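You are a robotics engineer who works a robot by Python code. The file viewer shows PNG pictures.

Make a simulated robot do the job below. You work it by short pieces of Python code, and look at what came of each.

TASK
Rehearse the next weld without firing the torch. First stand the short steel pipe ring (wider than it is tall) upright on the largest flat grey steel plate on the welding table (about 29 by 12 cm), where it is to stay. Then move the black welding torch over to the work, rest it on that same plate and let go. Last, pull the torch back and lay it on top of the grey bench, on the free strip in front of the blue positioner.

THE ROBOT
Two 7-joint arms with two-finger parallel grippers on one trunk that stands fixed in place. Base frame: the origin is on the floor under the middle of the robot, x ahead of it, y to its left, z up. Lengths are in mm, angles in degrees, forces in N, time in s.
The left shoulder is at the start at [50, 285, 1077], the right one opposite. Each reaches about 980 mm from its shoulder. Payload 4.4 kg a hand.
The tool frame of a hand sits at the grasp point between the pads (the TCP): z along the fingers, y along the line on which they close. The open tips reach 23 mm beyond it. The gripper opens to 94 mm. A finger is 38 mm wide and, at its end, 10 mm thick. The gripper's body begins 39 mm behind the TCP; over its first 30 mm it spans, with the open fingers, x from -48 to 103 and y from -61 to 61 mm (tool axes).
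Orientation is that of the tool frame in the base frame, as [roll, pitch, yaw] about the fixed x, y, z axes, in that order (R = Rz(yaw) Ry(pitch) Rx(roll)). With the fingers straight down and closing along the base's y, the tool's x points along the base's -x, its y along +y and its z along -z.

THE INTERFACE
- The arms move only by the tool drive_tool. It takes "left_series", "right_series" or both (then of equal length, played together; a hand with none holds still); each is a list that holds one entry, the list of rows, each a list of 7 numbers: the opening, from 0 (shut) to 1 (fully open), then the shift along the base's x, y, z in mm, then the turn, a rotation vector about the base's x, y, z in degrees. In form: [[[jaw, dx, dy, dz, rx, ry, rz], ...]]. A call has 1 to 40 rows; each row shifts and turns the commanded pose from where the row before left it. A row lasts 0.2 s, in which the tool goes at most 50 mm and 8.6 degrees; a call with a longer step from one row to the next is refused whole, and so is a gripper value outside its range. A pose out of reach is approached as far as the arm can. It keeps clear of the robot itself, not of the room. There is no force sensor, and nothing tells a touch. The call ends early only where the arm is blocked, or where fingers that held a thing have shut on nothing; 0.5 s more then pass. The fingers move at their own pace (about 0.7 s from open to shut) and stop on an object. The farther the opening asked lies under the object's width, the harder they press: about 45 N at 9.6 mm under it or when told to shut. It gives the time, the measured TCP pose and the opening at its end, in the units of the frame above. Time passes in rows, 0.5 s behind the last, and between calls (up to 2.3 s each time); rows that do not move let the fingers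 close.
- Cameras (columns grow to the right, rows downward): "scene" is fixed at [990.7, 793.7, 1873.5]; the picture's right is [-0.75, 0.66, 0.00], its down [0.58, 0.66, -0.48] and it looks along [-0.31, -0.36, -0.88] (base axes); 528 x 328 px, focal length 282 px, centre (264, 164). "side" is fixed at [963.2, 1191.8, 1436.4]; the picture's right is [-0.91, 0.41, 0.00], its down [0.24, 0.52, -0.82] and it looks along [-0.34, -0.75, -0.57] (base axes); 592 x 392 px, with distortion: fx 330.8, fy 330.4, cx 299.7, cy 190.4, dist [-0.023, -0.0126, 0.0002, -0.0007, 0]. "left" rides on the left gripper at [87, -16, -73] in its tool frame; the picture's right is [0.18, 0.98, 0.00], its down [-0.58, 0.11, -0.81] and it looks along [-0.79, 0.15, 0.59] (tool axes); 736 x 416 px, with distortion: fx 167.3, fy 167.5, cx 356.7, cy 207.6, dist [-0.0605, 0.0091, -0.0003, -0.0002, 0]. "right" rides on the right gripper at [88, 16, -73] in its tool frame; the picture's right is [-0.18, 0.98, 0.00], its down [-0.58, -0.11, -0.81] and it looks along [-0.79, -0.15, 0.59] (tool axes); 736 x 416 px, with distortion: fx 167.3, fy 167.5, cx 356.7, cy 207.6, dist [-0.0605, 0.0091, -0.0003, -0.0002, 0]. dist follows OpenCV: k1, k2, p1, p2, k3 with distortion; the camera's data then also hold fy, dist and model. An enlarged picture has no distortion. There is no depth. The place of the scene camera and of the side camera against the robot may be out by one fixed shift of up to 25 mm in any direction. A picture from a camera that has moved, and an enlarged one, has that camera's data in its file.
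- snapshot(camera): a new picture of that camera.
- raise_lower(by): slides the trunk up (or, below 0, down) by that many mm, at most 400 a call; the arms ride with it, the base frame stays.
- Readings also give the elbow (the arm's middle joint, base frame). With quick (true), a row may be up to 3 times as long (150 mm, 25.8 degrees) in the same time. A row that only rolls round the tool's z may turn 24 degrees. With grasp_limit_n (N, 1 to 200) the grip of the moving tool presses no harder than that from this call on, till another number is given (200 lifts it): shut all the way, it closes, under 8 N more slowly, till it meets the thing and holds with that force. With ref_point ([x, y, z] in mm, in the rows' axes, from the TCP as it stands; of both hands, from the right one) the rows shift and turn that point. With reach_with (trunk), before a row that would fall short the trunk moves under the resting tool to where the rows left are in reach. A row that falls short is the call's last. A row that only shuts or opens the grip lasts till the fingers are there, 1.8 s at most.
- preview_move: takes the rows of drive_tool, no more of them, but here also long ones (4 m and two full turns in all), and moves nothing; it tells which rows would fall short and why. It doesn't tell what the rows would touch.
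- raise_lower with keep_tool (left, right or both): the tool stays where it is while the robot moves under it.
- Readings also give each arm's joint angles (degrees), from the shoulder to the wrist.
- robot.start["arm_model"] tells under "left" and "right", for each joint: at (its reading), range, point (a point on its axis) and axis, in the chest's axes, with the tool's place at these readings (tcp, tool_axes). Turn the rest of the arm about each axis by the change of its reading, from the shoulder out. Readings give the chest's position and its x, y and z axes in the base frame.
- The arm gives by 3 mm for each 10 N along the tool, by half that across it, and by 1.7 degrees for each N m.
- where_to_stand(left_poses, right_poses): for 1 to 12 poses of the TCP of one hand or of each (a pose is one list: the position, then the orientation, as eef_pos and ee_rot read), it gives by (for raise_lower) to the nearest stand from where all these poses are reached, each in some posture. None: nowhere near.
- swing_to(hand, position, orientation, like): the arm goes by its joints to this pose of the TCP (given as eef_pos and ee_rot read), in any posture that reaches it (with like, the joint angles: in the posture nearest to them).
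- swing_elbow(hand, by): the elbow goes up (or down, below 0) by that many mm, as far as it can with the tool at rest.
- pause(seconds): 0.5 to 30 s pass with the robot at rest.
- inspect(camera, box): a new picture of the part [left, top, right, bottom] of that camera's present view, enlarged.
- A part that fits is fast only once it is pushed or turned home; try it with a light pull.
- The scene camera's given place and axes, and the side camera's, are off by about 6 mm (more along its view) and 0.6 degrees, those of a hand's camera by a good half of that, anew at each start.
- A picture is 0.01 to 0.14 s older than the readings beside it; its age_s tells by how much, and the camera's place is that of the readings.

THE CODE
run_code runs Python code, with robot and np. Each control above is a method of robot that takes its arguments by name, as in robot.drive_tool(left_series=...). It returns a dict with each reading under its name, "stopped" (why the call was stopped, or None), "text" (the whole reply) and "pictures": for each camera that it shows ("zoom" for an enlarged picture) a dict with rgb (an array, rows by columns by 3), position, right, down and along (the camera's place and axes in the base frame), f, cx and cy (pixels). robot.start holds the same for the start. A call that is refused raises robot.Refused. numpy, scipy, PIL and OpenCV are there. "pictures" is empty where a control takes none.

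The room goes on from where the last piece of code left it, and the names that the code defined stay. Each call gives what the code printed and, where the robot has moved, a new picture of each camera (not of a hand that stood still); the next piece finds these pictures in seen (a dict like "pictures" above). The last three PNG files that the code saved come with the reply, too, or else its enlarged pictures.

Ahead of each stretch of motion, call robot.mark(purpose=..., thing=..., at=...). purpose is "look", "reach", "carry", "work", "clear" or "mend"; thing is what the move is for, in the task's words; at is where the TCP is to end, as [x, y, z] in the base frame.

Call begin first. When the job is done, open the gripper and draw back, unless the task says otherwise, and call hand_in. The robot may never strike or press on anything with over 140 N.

Request:
begin()

```text
The code runs in /workdir/runs/start0.
t: 0.0
left_eef_pos: [358.9, 455.3, 1154.1]
left_ee_rot: [180.0, 0.0, 180.0]
left_finger_gap: 93.8
left_joint angles: [10.7, 108.6, 18.0, 123.1, 121.9, -102.6, 37.9]
left_elbow: [45.2, 679.3, 1216.4]
right_eef_pos: [509.3, 47.8, 1184.4]
right_ee_rot: [179.9, 0.0, -180.0]
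right_finger_gap: 93.9
right_joint angles: [102.6, 6.1, -67.1, 86.0, -78.1, 114.6, -95.0]
right_elbow: [458.2, -310.9, 1175.0]
trunk travel left (down, up): [-157.0, 407.0]
chest position: [-0.1, 0.6, 1077.2]
chest axes: [[1.0, 0.0, 0.0], [0.0, 1.0, 0.0], [0.0, 0.0, 1.0]]
at 0 s; pictures: scene, right, left, side
```

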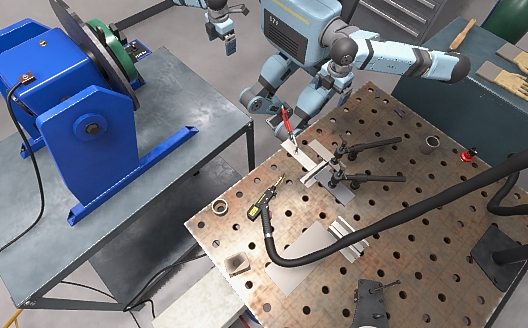

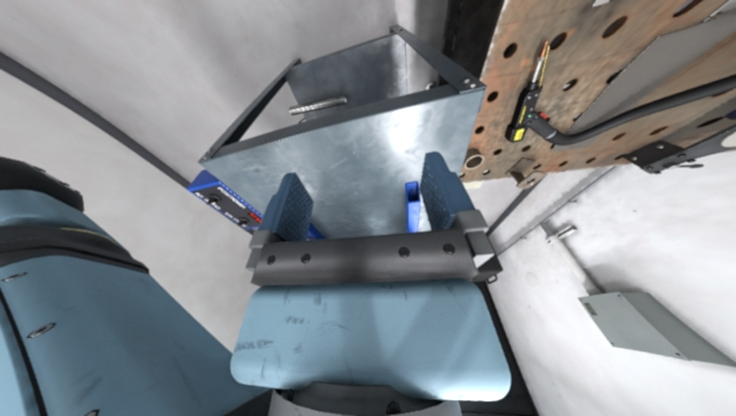

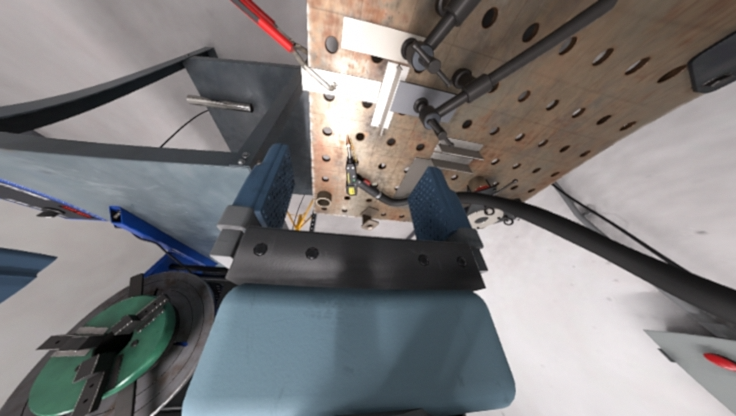

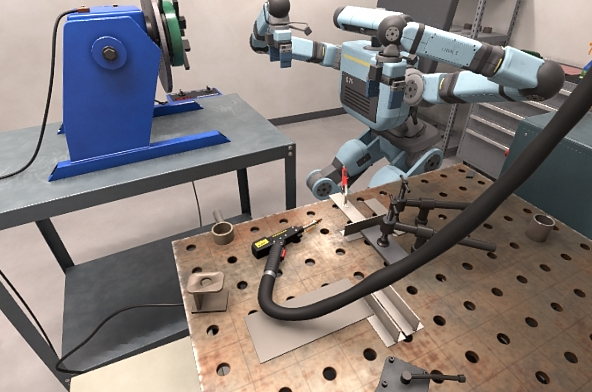

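```python
from PIL import Image
import cv2, json
print(robot.start.keys())
for k,v in robot.start['pictures'].items():
    print(k,{a:(b if a!='rgb' else b.shape) for a,b in v.items()})
print(robot.start['arm_model'])
def save(p,name):
    Image.fromarray(np.asarray(p['rgb']).astype('uint8')).save(name)
Z={}
def zoom(cam,box,name):
    r=robot.inspect(camera=cam,box=box)
    p=r['pictures']['zoom']; Z[name]=p; save(p,name+'.png')
    print(name,{a:(b if a!='rgb' else b.shape) for a,b in p.items()})
    return p
zoom('scene',[175,150,345,300],'a')
zoom('side',[165,190,385,380],'b')
zoom('scene',[0,0,528,328],'c')
```

```text
dict_keys(['stopped', 'text', 't', 'left_eef_pos', 'left_ee_rot', 'left_finger_gap', 'left_joint angles', 'left_elbow', 'right_eef_pos', 'right_ee_rot', 'right_finger_gap', 'right_joint angles', 'right_elbow', 'trunk travel left (down, up)', 'chest position', 'chest axes', 'pictures', 'arm_model'])
scene {'position': array([ 990.7,  793.7, 1873.5]), 'right': array([-0.7498,  0.6616,  0.    ]), 'down': array([ 0.5819,  0.6594, -0.476 ]), 'along': array([-0.3149, -0.3569, -0.8794]), 'f': 282.1, 'cx': 264.0, 'cy': 164.0, 'age_s': 0.015, 'rgb': (328, 528, 3)}
right {'position': array([ 423.2,   63.9, 1257.8]), 'right': array([ 1.834e-01,  9.830e-01, -5.000e-04]), 'down': array([ 0.5809, -0.108 ,  0.8068]), 'along': array([ 0.793 , -0.1482, -0.5909]), 'f': 167.3, 'cx': 356.7, 'cy': 207.6, 'fy': 167.5, 'dist': array([-0.0605,  0.0091, -0.0003, -0.0002,  0.    ]), 'model': 'radial', 'age_s': 0.021, 'rgb': (416, 736, 3)}
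left {'position': array([ 272.2,  440.3, 1225.2]), 'right': array([-0.1859,  0.9826, -0.    ]), 'down': array([0.581 , 0.1099, 0.8064]), 'along': array([ 0.7924,  0.1499, -0.5913]), 'f': 167.3, 'cx': 356.7, 'cy': 207.6, 'fy': 167.5, 'dist': array([-0.0605,  0.0091, -0.0003, -0.0002,  0.    ]), 'model': 'radial', 'age_s': 0.021, 'rgb': (416, 736, 3)}
side {'position': array([ 963.2, 1191.8, 1436.4]), 'right': array([-0.9109,  0.4126,  0.    ]), 'down': array([ 0.2352,  0.5193, -0.8216]), 'along': array([-0.339 , -0.7484, -0.5701]), 'f': 330.8, 'cx': 299.7, 'cy': 190.4, 'fy': 330.4, 'dist': array([-0.023 , -0.0126,  0.0002, -0.0007,  0.    ]), 'model': 'radial', 'age_s': 0.04, 'rgb': (392, 592, 3)}
{'left': {'at': [10.68, 108.61, 17.98, 123.09, 121.93, -102.56, 37.94], 'range': [[-66.0, 170.0], [-23.0, 147.0], [-147.0, 147.0], [2.0, 144.0], [-164.0, 164.0], [-115.0, 115.0], [-172.0, 172.0]], 'point': [[50.0, 209.4, 0.0], [50.0, 285.0, 0.0], [42.5, 404.4, 39.5], [42.8, 681.1, 141.0], [149.9, 619.1, 179.1], [359.4, 455.9, 238.3], [359.4, 455.9, 183.3]], 'axis': [[0.0, -1.0, 0.0], [0.9827, 0.0, 0.1853], [0.0591, -0.9477, -0.3136], [0.4704, 0.3035, -0.8286], [-0.77, 0.5999, -0.2174], [-0.6147, -0.7888, 0.0003], [0.0002, 0.0002, 1.0]], 'slides': [False, False, False, False, False, False, False], 'tcp': [359.3, 455.9, 76.3], 'tool_axes': [[-1.0, -0.0003, 0.0002], [-0.0003, 1.0, -0.0002], [-0.0002, -0.0002, -1.0]]}, 'right': {'at': [102.56, 6.15, -67.06, 85.99, -78.09, 114.58, -95.01], 'range': [[-66.0, 170.0], [-23.0, 147.0], [-147.0, 147.0], [2.0, 144.0], [-164.0, 164.0], [-115.0, 115.0], [-172.0, 172.0]], 'point': [[50.0, -209.4, 0.0], [50.0, -285.0, 0.0], [172.3, -298.5, 27.2], [457.8, -311.7, 98.9], [487.3, -199.1, 155.9], [508.9, 47.3, 269.0], [508.9, 47.3, 214.0]], 'axis':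 [[0.0, -1.0, 0.0], [0.2175, 0.0, -0.9761], [0.9704, -0.1071, 0.2163], [-0.241, -0.3875, 0.8898], [0.0794, 0.9059, 0.416], [-0.9962, 0.0873, 0.0], [0.0, 0.0, -1.0]], 'slides': [False, False, False, False, False, False, False], 'tcp': [508.9, 47.3, 107.0], 'tool_axes': [[-1.0, 0.0, 0.0], [0.0, 1.0, 0.0], [0.0, 0.0, -1.0]]}}
a {'position': array([ 990.7,  793.7, 1873.5]), 'right': array([-0.7498,  0.6616,  0.    ]), 'down': array([ 0.5819,  0.6594, -0.476 ]), 'along': array([-0.3149, -0.3569, -0.8794]), 'f': 616.9, 'cx': 272.7, 'cy': 30.6, 'age_s': 0.015, 'rgb': (328, 528, 3)}
b {'position': array([ 963.2, 1191.8, 1436.4]), 'right': array([-0.9109,  0.4126,  0.    ]), 'down': array([ 0.2352,  0.5193, -0.8216]), 'along': array([-0.339 , -0.7484, -0.5701]), 'f': 673.1, 'cx': 346.9, 'cy': 0.8, 'age_s': 0.04, 'rgb': (393, 592, 3)}
c {'position': array([ 990.7,  793.7, 1873.5]), 'right': array([-0.7498,  0.6616,  0.    ]), 'down': array([ 0.5819,  0.6594, -0.476 ]), 'along': array([-0.3149, -0.3569, -0.8794]), 'f': 282.1, 'cx': 264.0, 'cy': 164.0, 'age_s': 0.015, 'rgb': (328, 528, 3)}
at 0 s; pictures: a.png, b.png, c.png
```

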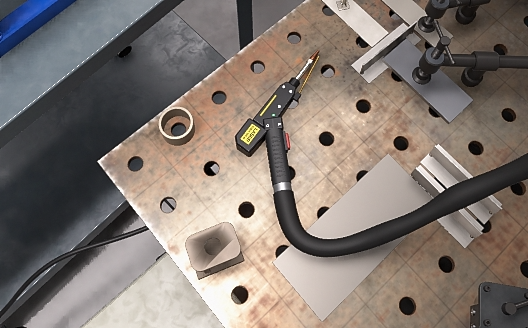

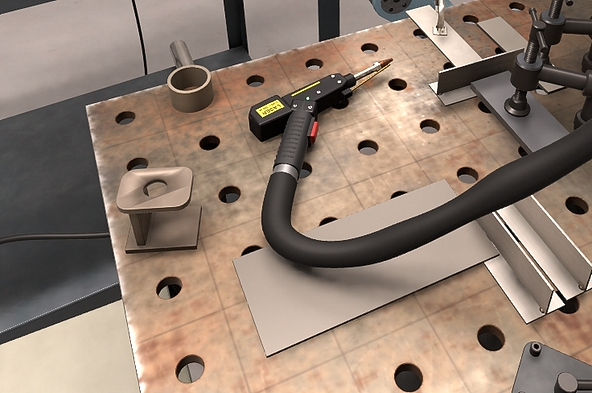

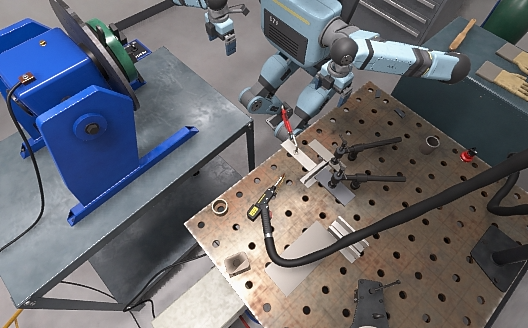

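```python
def zoom(cam,box,name,up=2):
    r=robot.inspect(camera=cam,box=box)
    p=dict(r['pictures']['zoom']); 
    im=Image.fromarray(np.asarray(p['rgb']).astype('uint8'))
    if up!=1:
        im=im.resize((im.width*up,im.height*up),Image.LANCZOS)
        p['f']*=up; p['cx']*=up; p['cy']*=up
        if 'fy' in p: p['fy']*=up
        p['rgb']=np.array(im)
    Z[name]=p; im.save(name+'.png')
    print(name,{a:(b if a!='rgb' else b.shape) for a,b in p.items() if a in('f','cx','cy','rgb','fy')})
    return p
zoom('scene',[205,165,305,227],'a')
zoom('side',[205,205,325,285],'b')
zoom('right',[440,25,620,195],'c')
```

```text
a {'f': 2979.2, 'cx': 623.0, 'cy': -10.0, 'rgb': (656, 1056, 3)}
b {'f': 3229.2, 'cx': 931.4, 'cy': -142.8, 'rgb': (786, 1184, 3)}
c {'f': 735.8, 'cx': -94.2, 'cy': 888.0, 'rgb': (832, 1472, 3)}
at 0 s; pictures: a.png, b.png, c.png
```

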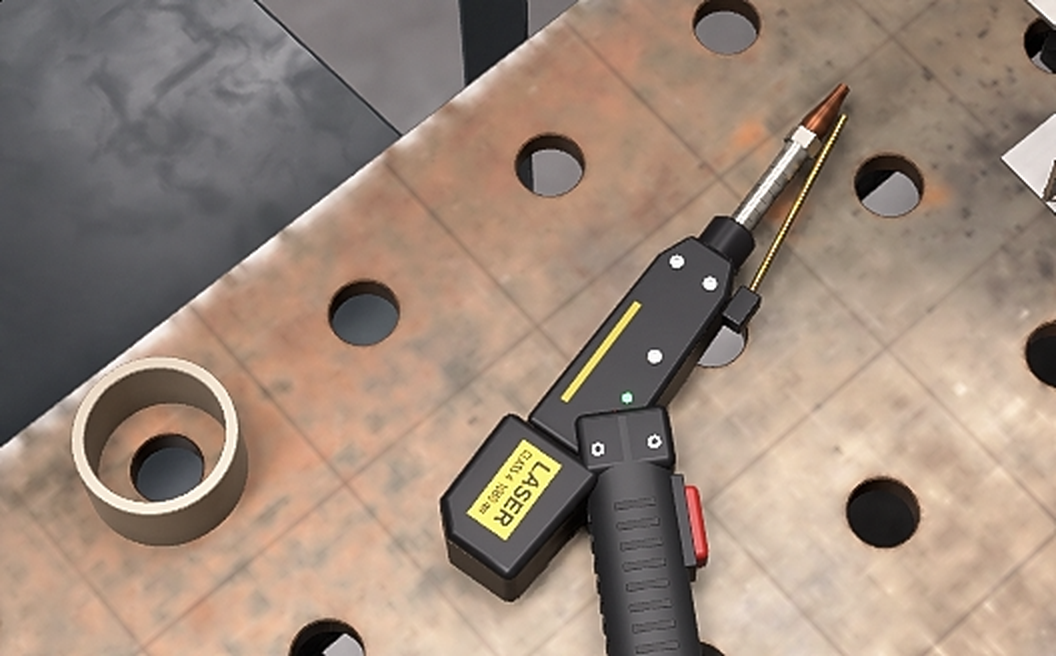

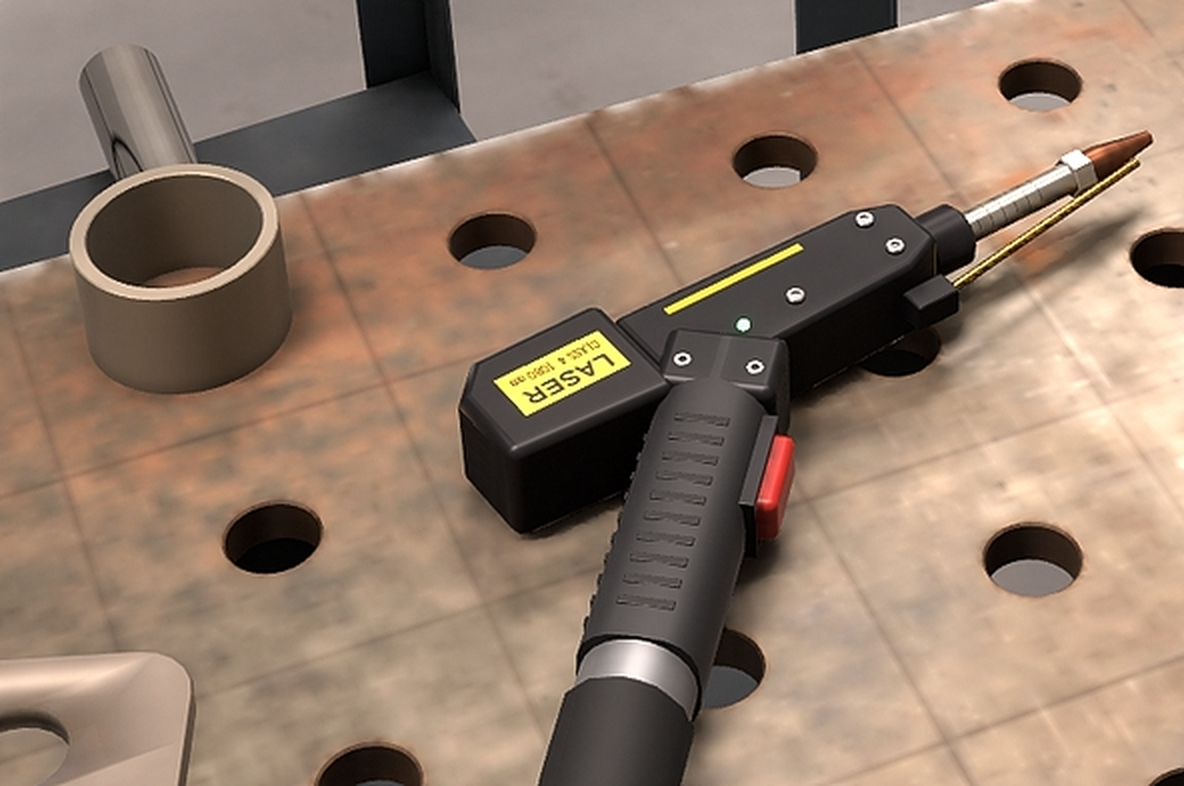

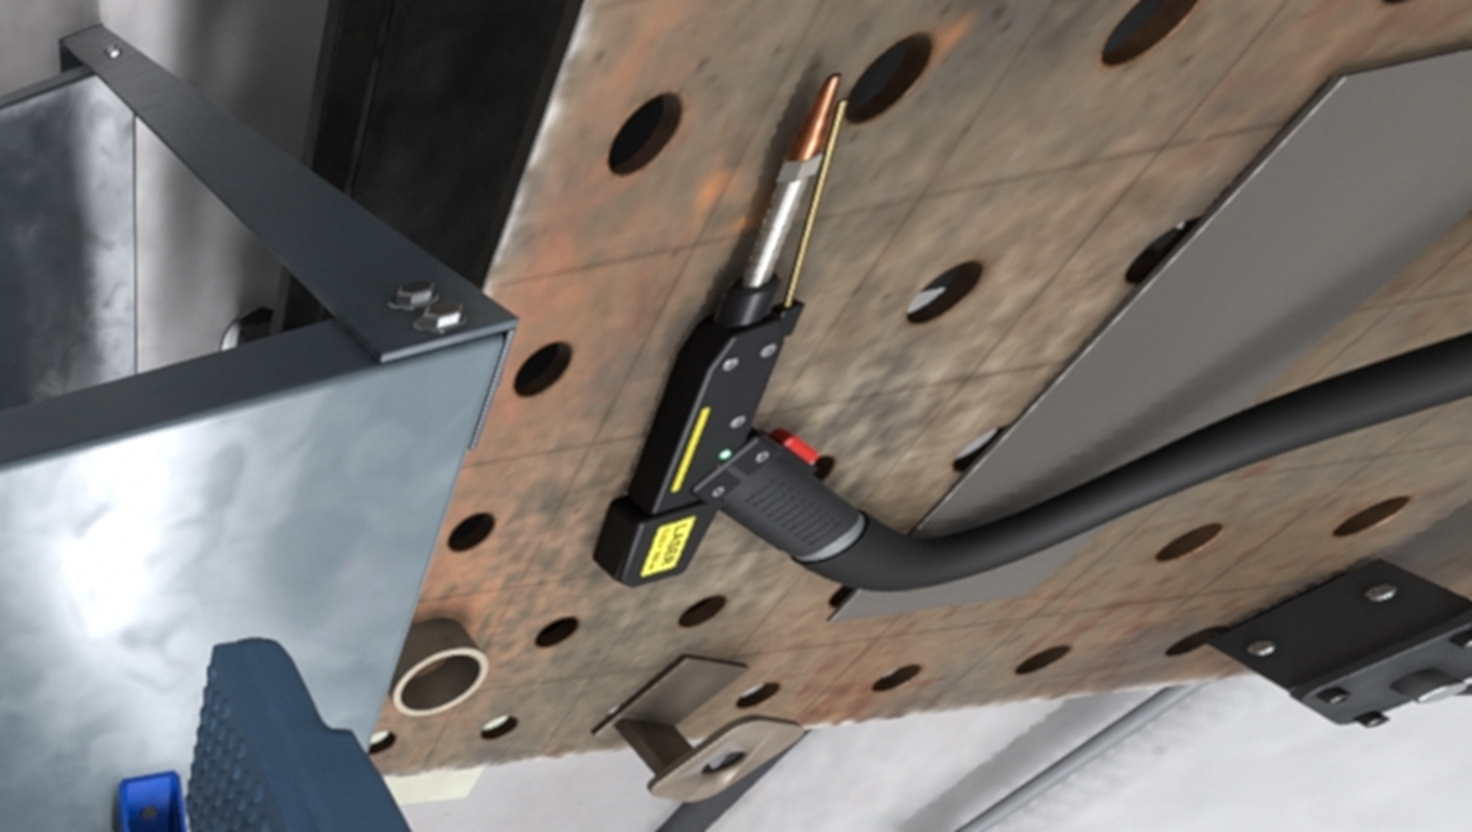

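```python
Z['sc1']=Z['a'];Z['sd1']=Z['b'];Z['r1']=Z['c']
def ray(p,u,v):
    f=p['f'];fy=p.get('fy',f)
    if 'dist' in p and p['dist'] is not None:
        K=np.array([[f,0,p['cx']],[0,fy,p['cy']],[0,0,1.]])
        x,y=cv2.undistortPointsIter(np.array([[[u,v]]],float),K,np.array(p['dist'],float),None,None,(3,100,1e-9))[0,0]
    else:
        x=(u-p['cx'])/f;y=(v-p['cy'])/fy
    d=x*np.array(p['right'])+y*np.array(p['down'])+np.array(p['along'])
    return np.array(p['position'],float),d/np.linalg.norm(d)
def proj(p,X):
    d=np.array(X,float)-p['position']
    x=d@p['right']/(d@p['along']);y=d@p['down']/(d@p['along'])
    if 'dist' in p and p['dist'] is not None:
        k1,k2,p1,p2,k3=p['dist'];r2=x*x+y*y;s=1+k1*r2+k2*r2*r2+k3*r2**3
        x,y=x*s+2*p1*x*y+p2*(r2+2*x*x),y*s+p1*(r2+2*y*y)+2*p2*x*y
    return np.array([p['cx']+p['f']*x,p['cy']+p.get('fy',p['f'])*y])
def tri(*obs):
    A=np.zeros((3,3));b=np.zeros(3);rs=[]
    for n,u,v in obs:
        o,d=ray(Z[n],u,v);M=np.eye(3)-np.outer(d,d);A+=M;b+=M@o;rs.append((o,M))
    X=np.linalg.solve(A,b)
    return X.round(1),[round(float(np.linalg.norm(M@(X-o))),1) for o,M in rs]
def onz(n,u,v,z):
    o,d=ray(Z[n],u,v);return (o+d*(z-o[2])/d[2]).round(1)
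F={'ring':((156,436),(174,231),(440,682)),
'tip':((845,86),(1149,136),(836,75)),
's1':((677,261),(865,218),(730,364)),
's2':((710,283),(895,245),(769,351)),
's3':((655,356),(796,295),(738,422)),
'led':((627,397),(743,325),(725,454)),
's4':((598,449),(683,358),(718,491)),
's5':((654,441),(755,367),(762,457)),
'h1':((364,313),(492,241),(543,369)),
'h2':((550,165),(775,160),(645,134)),
'h3':((883,512),(1032,558),None),
'h4':((889,185),None,(889,78)),
}
for k,(a,b,c) in F.items():
    print(k, tri(('sc1',*a),('sd1',*b)) if b else None, tri(('sc1',*a),('r1',*c)) if c else None)
zoom('left',[295,115,425,240],'l1')
zoom('scene',[255,195,385,305],'sc2')
zoom('side',[235,260,435,385],'sd2')
```

```text
ring (array([858.6, 358.5, 730.4]), [0.5, 0.5]) (array([859.5, 392.3, 800. ]), [9.7, 9.7])
tip (array([529.6, 419.4, 703.7]), [0.8, 0.8]) (array([553.2, 448. , 781.8]), [8.7, 8.7])
s1 (array([646.7, 438.4, 722.9]), [0.4, 0.4]) (array([661.5, 465.8, 796.5]), [8.8, 8.8])
s2 (array([643. , 455. , 722.9]), [0.4, 0.4]) (array([658.2, 481.4, 797.1]), [8.9, 8.9])
s3 (array([682. , 464. , 723.1]), [0.3, 0.3]) (array([694.6, 490. , 796.8]), [8.8, 8.8])
led (array([702.5, 469.7, 722.7]), [0.1, 0.1]) (array([713.5, 495.4, 796. ]), [9.0, 9.0])
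s4 (array([726.8, 479.6, 726.3]), [0.2, 0.2]) (array([736. , 504.4, 797.7]), [9.1, 9.1])
s5 (array([707.3, 491.8, 725.4]), [0.3, 0.3]) (array([718.1, 515.9, 798. ]), [8.9, 8.9])
h1 (array([752.6, 355.9, 685. ]), [0.1, 0.1]) (array([717.3, 397.5, 721.6]), [50.9, 50.9])
h2 (array([646.5, 355.5, 684.4]), [0.4, 0.4]) (array([611.5, 393.5, 724.8]), [52.2, 52.2])
h3 (array([646.7, 567.3, 686. ]), [0.6, 0.6]) None
h4 None (array([563.5, 487.1, 763.6]), [8.9, 8.9])
l1 {'f': 1088.4, 'cx': 713.0, 'cy': 618.4, 'rgb': (832, 1472, 3)}
sc2 {'f': 1682.4, 'cx': 194.0, 'cy': -184.8, 'rgb': (656, 1056, 3)}
sd2 {'f': 1930.8, 'cx': 380.8, 'cy': -388.8, 'rgb': (786, 1184, 3)}
at 0 s; pictures: l1.png, sc2.png, sd2.png
```

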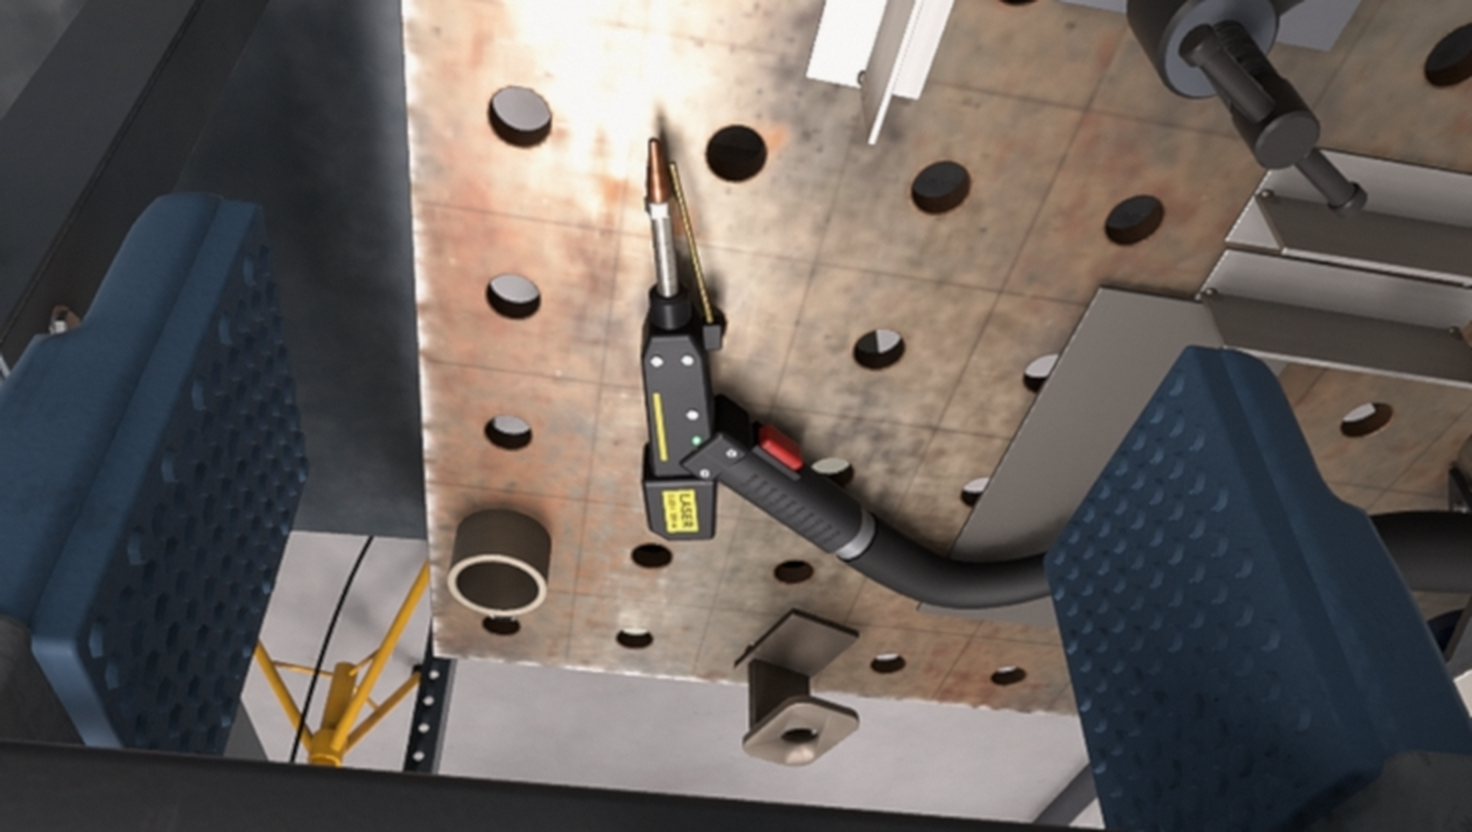

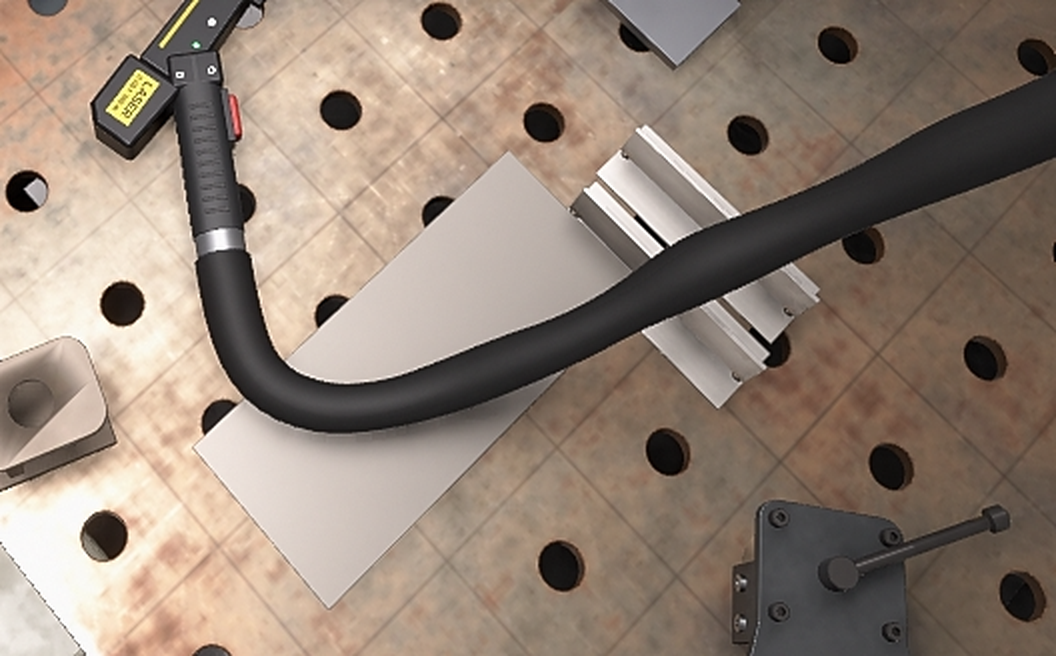

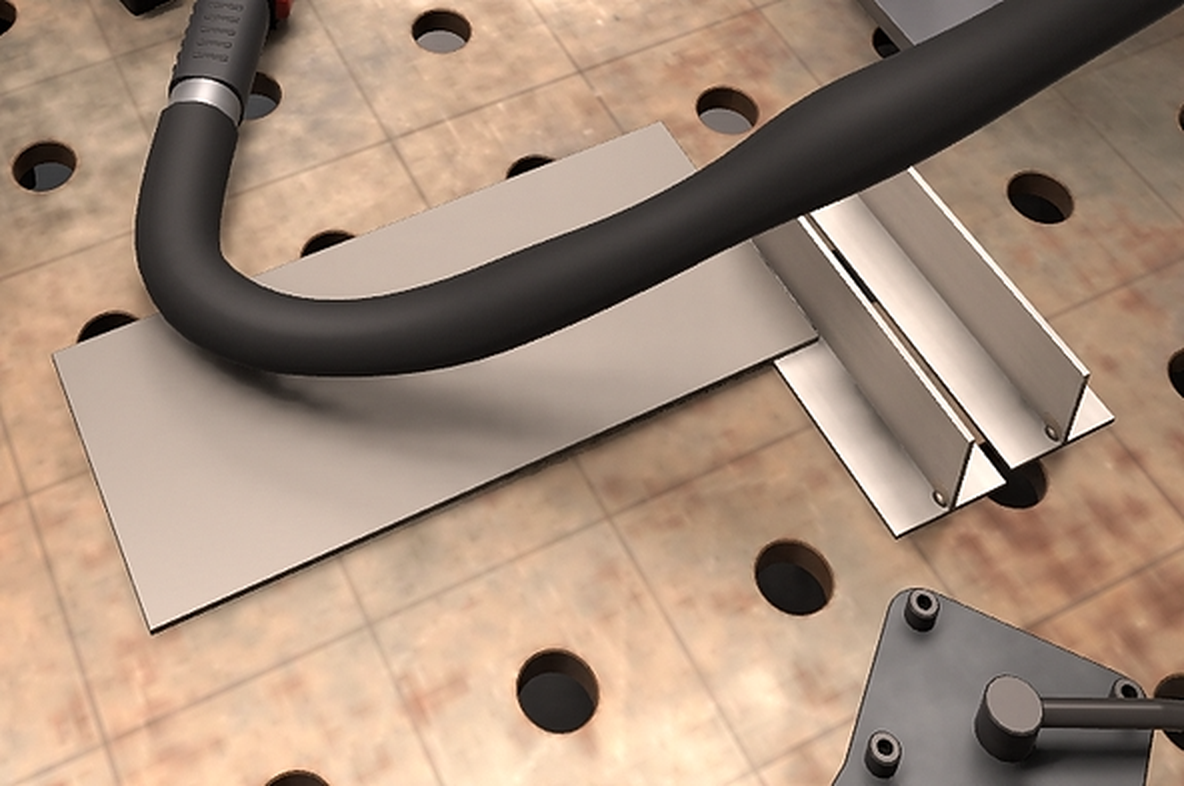

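```python
from scipy.optimize import least_squares
from scipy.spatial.transform import Rotation as Rot
camof={'sc1':'scene','sc2':'scene','sd1':'side','sd2':'side','r1':'right','l1':'left'}
H=[('sc1',727,27,0,0),('sc1',550,165,1,0),('sc1',364,313,2,0),('sc1',889,185,0,1),('sc1',883,512,1,2),
('sd1',1041,85,0,0),('sd1',775,160,1,0),('sd1',492,241,2,0),('sd1',273,537,3,1),('sd1',1032,558,1,2),
('r1',645,134,0,0),('r1',543,369,1,0),('r1',472,532,2,0),('r1',889,78,0,1),('r1',945,292,1,2),('r1',557,632,3,1),('r1',702,611,3,2),('r1',499,727,4,1),
('l1',520,116,0,0),('l1',514,296,1,0),('l1',509,431,2,0),('l1',736,153,0,1),('l1',941,187,0,2),('l1',1134,219,0,3),('l1',879,348,1,2),('l1',652,556,3,1),('l1',794,571,3,2),('l1',634,638,4,1),('l1',888,662,4,3),('l1',1008,675,4,4),
('sc2',341,110,1,2),('sc2',122,303,3,2),('sc2',27,191,3,1),('sc2',441,21,0,2),('sc2',544,122,0,3),('sc2',104,535,4,3),('sc2',561,566,2,5),('sc2',668,451,1,5),('sc2',748,134,-1,4),('sc2',891,466,0,6),
('sd2',441,31,1,2),('sd2',44,166,3,2),('sd2',727,110,0,3),('sd2',558,690,2,5),('sd2',794,577,1,5),('sd2',1040,197,-1,4)]
P={'ring':[('sc1',156,436),('sd1',174,231),('r1',440,682),('l1',497,584)],
'tip':[('sc1',845,86),('sd1',1149,136),('r1',836,75),('l1',654,139)],
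's1':[('sc1',677,261),('sd1',865,218),('r1',730,364),('l1',657,361)],
's2':[('sc1',710,283),('sd1',895,245),('r1',769,351),('l1',687,360)],
's3':[('sc1',655,356),('sd1',796,295),('r1',738,422),('l1',692,415)],
'led':[('sc1',627,397),('sd1',743,325),('r1',725,454),('l1',697,440)],
's4':[('sc1',598,449),('sd1',683,358),('r1',718,491),('l1',705,473)],
's5':[('sc1',654,441),('sd1',755,367),('r1',762,457),('l1',731,454)],
'pA':[('sc2',511,151),('sd2',661,122),('r1',1339,76),('l1',1100,288)],
'pB':[('sc2',193,448),('sd2',52,356),('r1',830,619)],
'pC':[('sc2',329,607),('sd2',151,629)]}
cams=['scene','side','right','left']
def corr(p,c):
    q=dict(p);R=Rot.from_rotvec(np.radians(c[3:6])).as_matrix()
    q['position']=np.array(p['position'])+c[:3]
    for k in('right','down','along'):q[k]=R@np.array(p[k])
    return q
keys=list(P)
def unpack(x):
    sh=x[:3];C={c:x[3+6*i:9+6*i].copy() for i,c in enumerate(cams)}
    C['scene'][:3]+=sh;C['side'][:3]+=sh
    return C,x[27:32],x[32:].reshape(-1,3)
def hole(g,i,j):
    a=np.radians(g[3]);return np.array([g[0]+g[4]*(i*np.cos(a)-j*np.sin(a)),g[1]+g[4]*(i*np.sin(a)+j*np.cos(a)),g[2]])
def res(x,verbose=False):
    C,g,X=unpack(x);Q={n:corr(Z[n],C[camof[n]]) for n in camof};r=[]
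    for n,u,v,i,j in H:
        e=(proj(Q[n],hole(g,i,j))-[u,v]);r+=list(e/1.5)
        if verbose and np.abs(e).max()>2:print(n,i,j,e)
    for k,Xk in zip(keys,X):
        for n,u,v in P[k]:
            e=proj(Q[n],Xk)-[u,v];r+=list(e/1.5)
            if verbose and np.abs(e).max()>2:print(n,k,e)
    r+=list(x[:3]/14)
    for i,c in enumerate(cams):
        s=1 if i<2 else .55
        r+=list(x[3+6*i:6+6*i]/(5*s))+list(x[6+6*i:9+6*i]/(.5*s))
    r.append((g[4]-100)/3)
    return np.array(r)
x0=np.r_[np.zeros(27),560,390,760,0,100,np.concatenate([tri(*P[k])[0] for k in keys])]
s=least_squares(res,x0,loss='soft_l1')
C,g,X=unpack(s.x);res(s.x,True)
np.set_printoptions(suppress=True,precision=2)
print(s.x[:3],C,g)
cov=np.linalg.inv(s.jac.T@s.jac);print(np.sqrt(np.diag(cov))[27:35])
for k,Xk in zip(keys,X):print(k,Xk)
```

```text
sc1 0 0 [ 0.07501919 -2.30157898]
sc2 pA [-3.18100705 -0.30384338]
[-6.22 11.6  11.74] {'scene': array([-5.22, 15.07, 10.74,  0.67,  0.21,  0.13]), 'side': array([-8.04,  9.78, 14.09, -0.49,  0.35,  0.25]), 'right': array([-3.45, -1.69, -0.01,  0.01,  0.16,  0.2 ]), 'left': array([ 4.67,  1.2 , -0.34,  0.07, -0.2 , -0.24])} [554.53 403.84 748.65   0.29 100.33]
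[4.69 2.92 4.85 0.22 0.85 5.89 3.43 4.61]
ring [855.71 405.35 788.09]
tip [543.66 464.19 766.98]
s1 [654.5  481.81 783.48]
s2 [650.98 497.6  783.72]
s3 [688.08 506.35 783.69]
led [707.44 511.88 783.06]
s4 [730.18 520.78 785.51]
s5 [711.9  532.75 785.42]
pA [589.01 702.9  754.94]
pB [879.07 705.29 752.09]
pC [877.74 828.46 751.49]
at 0 s; pictures: none, as the robot has not moved
```

```python
RAW=dict(Z)
for n in camof: Z[n]=corr(RAW[n],C[camof[n]])
_zoom=zoom
def zoomc(cam,box,name,up=2):
    p=_zoom(cam,box,name,up);RAW[name]=p
    if cam in('scene','side'):Z[name]=corr(p,C[cam])
    return Z[name]
zoomc('scene',[40,30,280,230],'sc3',3)
zoomc('side',[30,60,320,230],'sd3',2)
zoomc('scene',[320,90,528,328],'sc4',3)
```

```text
sc3 {'f': 1388.1, 'cx': 1299.0, 'cy': 659.4000000000001, 'rgb': (984, 1584, 3)}
sd3 {'f': 1315.2, 'cx': 1102.6, 'cy': 579.0, 'rgb': (786, 1184, 3)}
sc4 {'f': 1166.4, 'cx': 492.59999999999997, 'cy': 306.0, 'rgb': (984, 1584, 3)}
at 0 s; pictures: sc3.png, sd3.png, sc4.png
```

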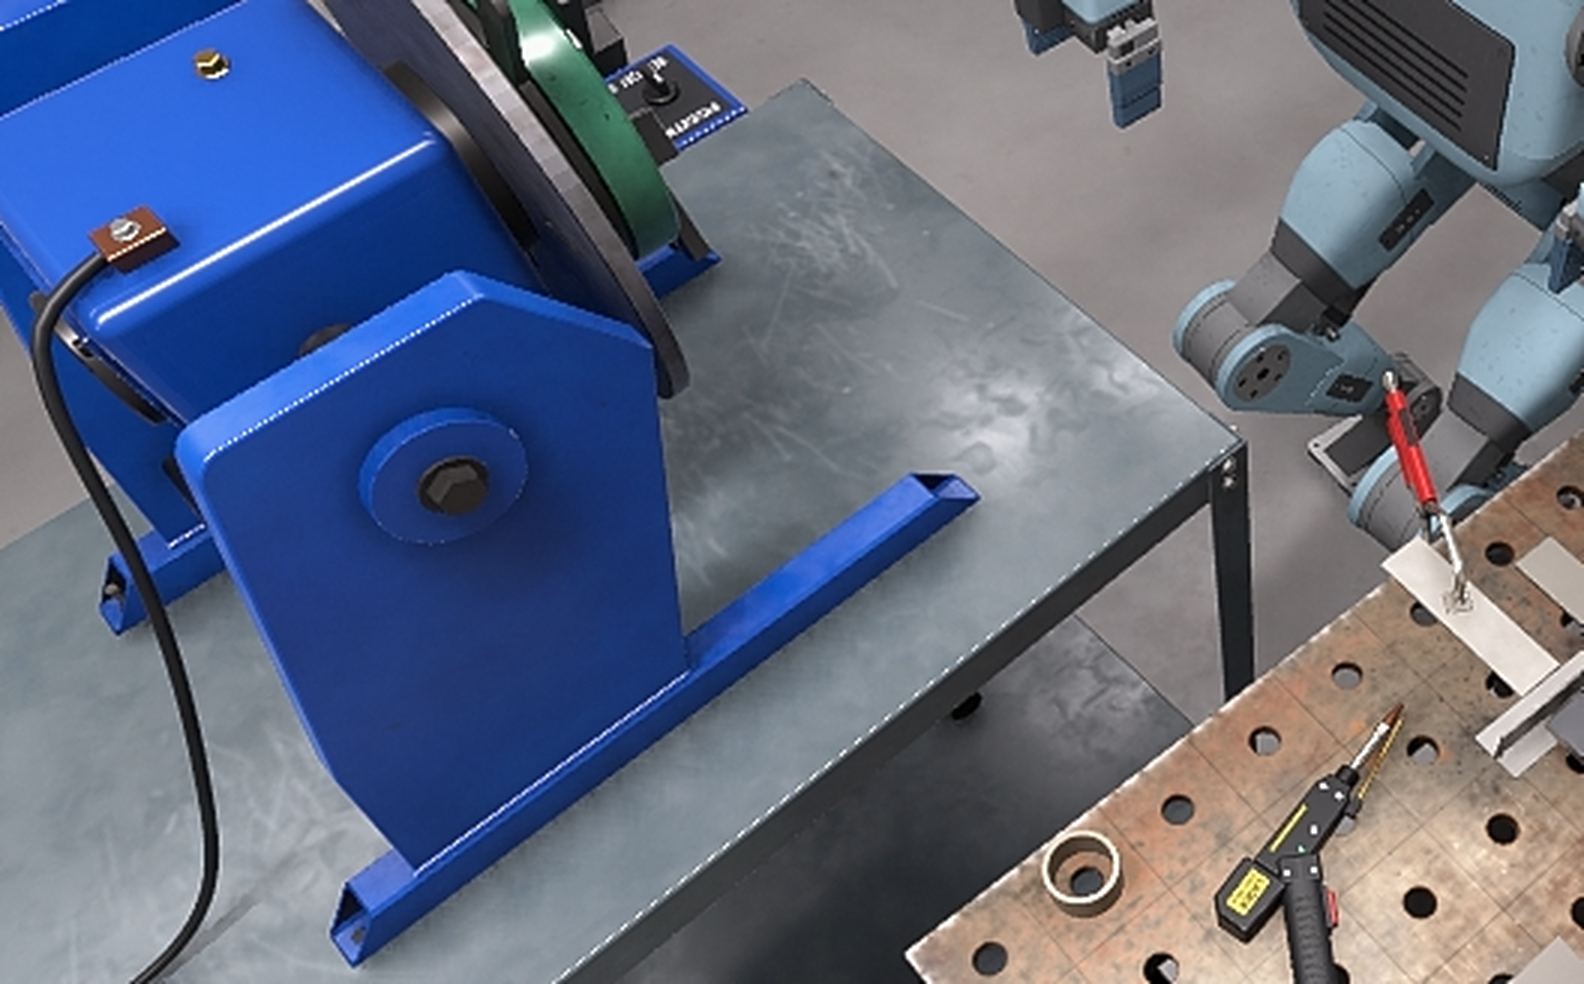

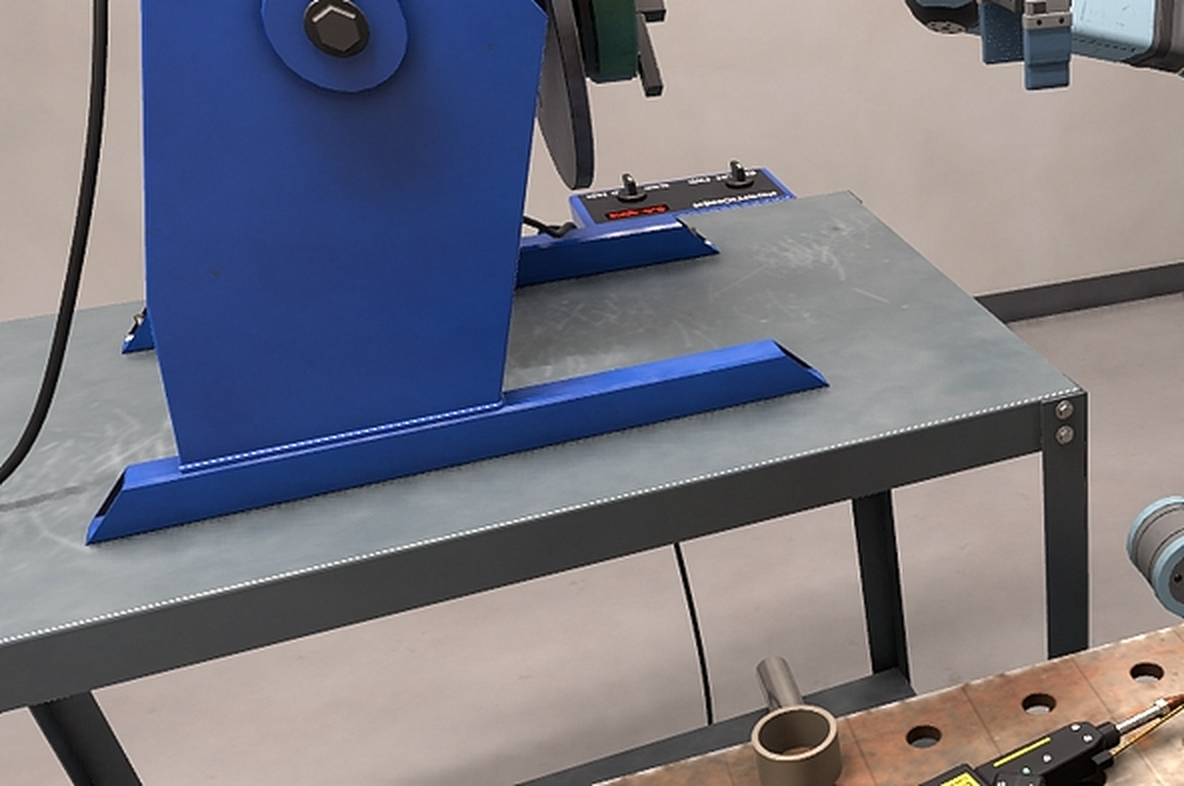

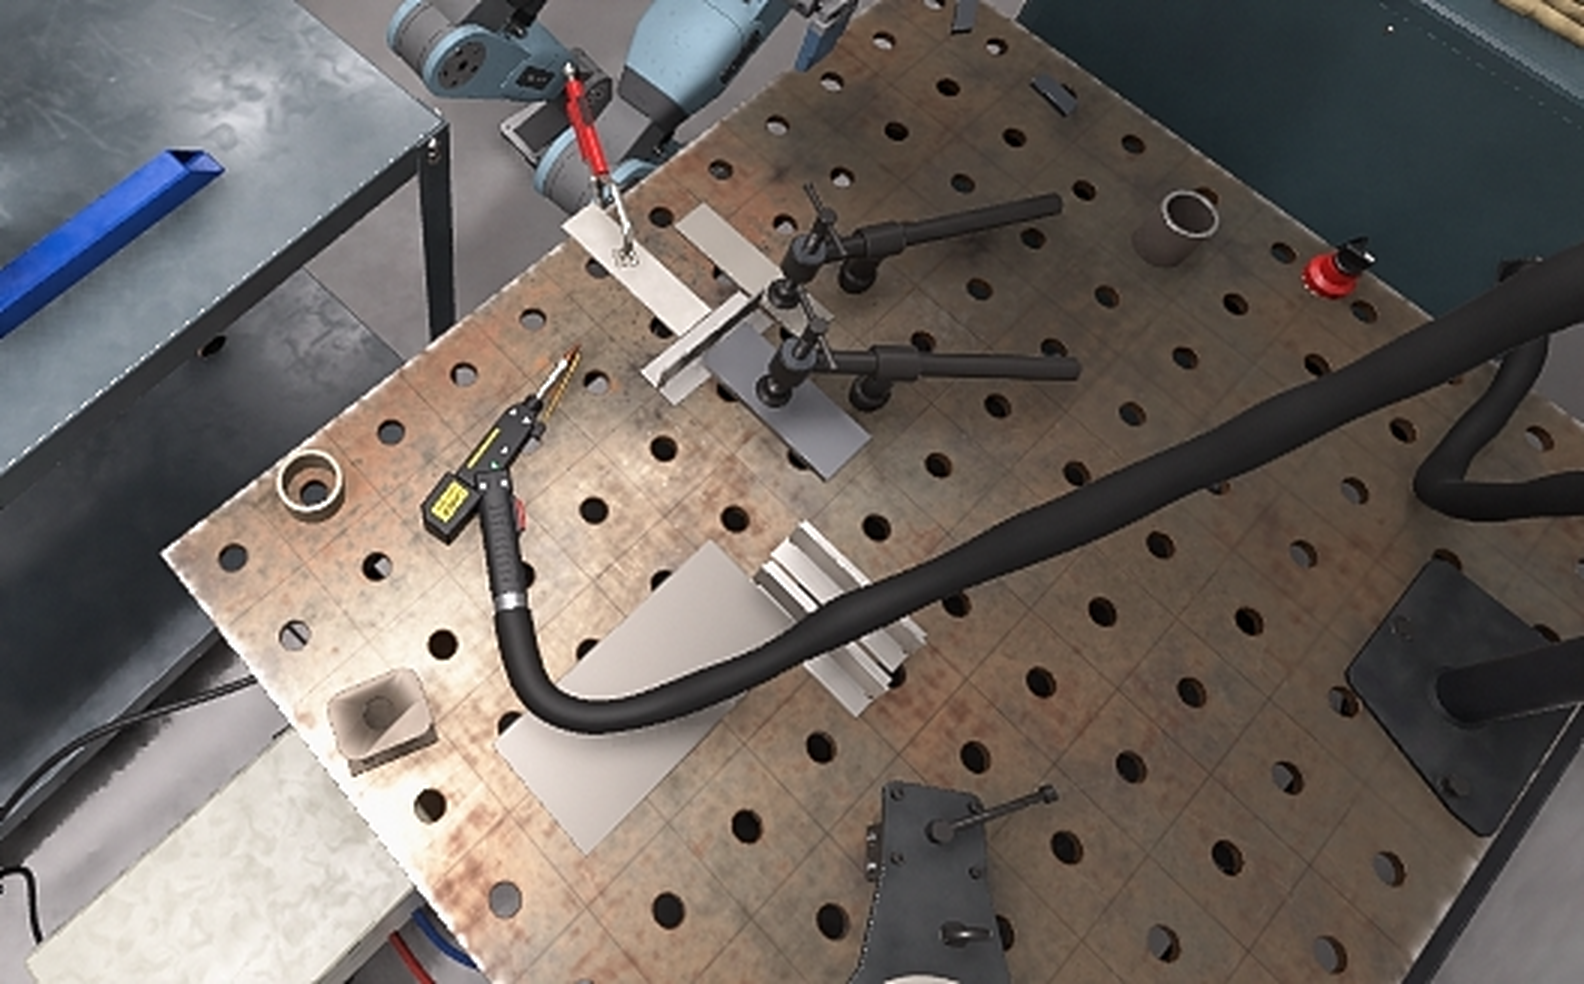

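```python
for k,a,b in [('benchFL',(1243,438),(1084,389)),('benchFR',(804,80),(850,191)),('footL tip',(980,497),(829,385)),('footR tip',(720,260),(719,252)),('footL rear',(355,966),(86,544)),('footL top',(936,494),(795,356)),('jaw',(700,258),(654,94)),('bolt',(455,487),(336,26)),('ctrl',(746,111),(795,198))]:
    print(k,tri(('sc3',*a),('sd3',*b)))
print(tri(('sc3',1243,438),('sd3',1084,389),('r1',505,335)))
for c in cams:
    p=dict(robot.start['pictures'][c]);Z[c+'0']=corr(p,C[c])
zoomc('side',[200,0,592,392],'sd4',3)
for c in['left','right']:
    Image.fromarray(Z[c+'0']['rgb']).resize((1472,832),Image.LANCZOS).save(c+'0.png')
```

```text
benchFL (array([546.1, 251.9, 947.5]), [0.4, 0.4])
benchFR (array([ 588.6, -363. ,  945.2]), [0.7, 0.7])
footL tip (array([746.5, 158.8, 949.3]), [0.3, 0.3])
footR tip (array([ 773.5, -203.1,  950.4]), [0.2, 0.2])
footL rear (array([1288.2,  198.4,  949.7]), [0.3, 0.3])
footL top (array([774.8, 154.4, 978.9]), [3.3, 3.3])
jaw (array([ 833.4,   25.9, 1171.4]), [0.3, 0.3])
bolt (array([1035.6,  195.5, 1271.6]), [0.2, 0.2])
ctrl (array([ 655.4, -360. ,  946.5]), [0.0, 0.0])
(array([547.3, 252.5, 948.5]), [1.1, 0.8, 1.6])
sd4 {'f': 942.9000000000001, 'cx': 851.6999999999999, 'cy': 571.2, 'rgb': (1179, 1776, 3)}
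at 0 s; pictures: sd4.png, left0.png, right0.png
```

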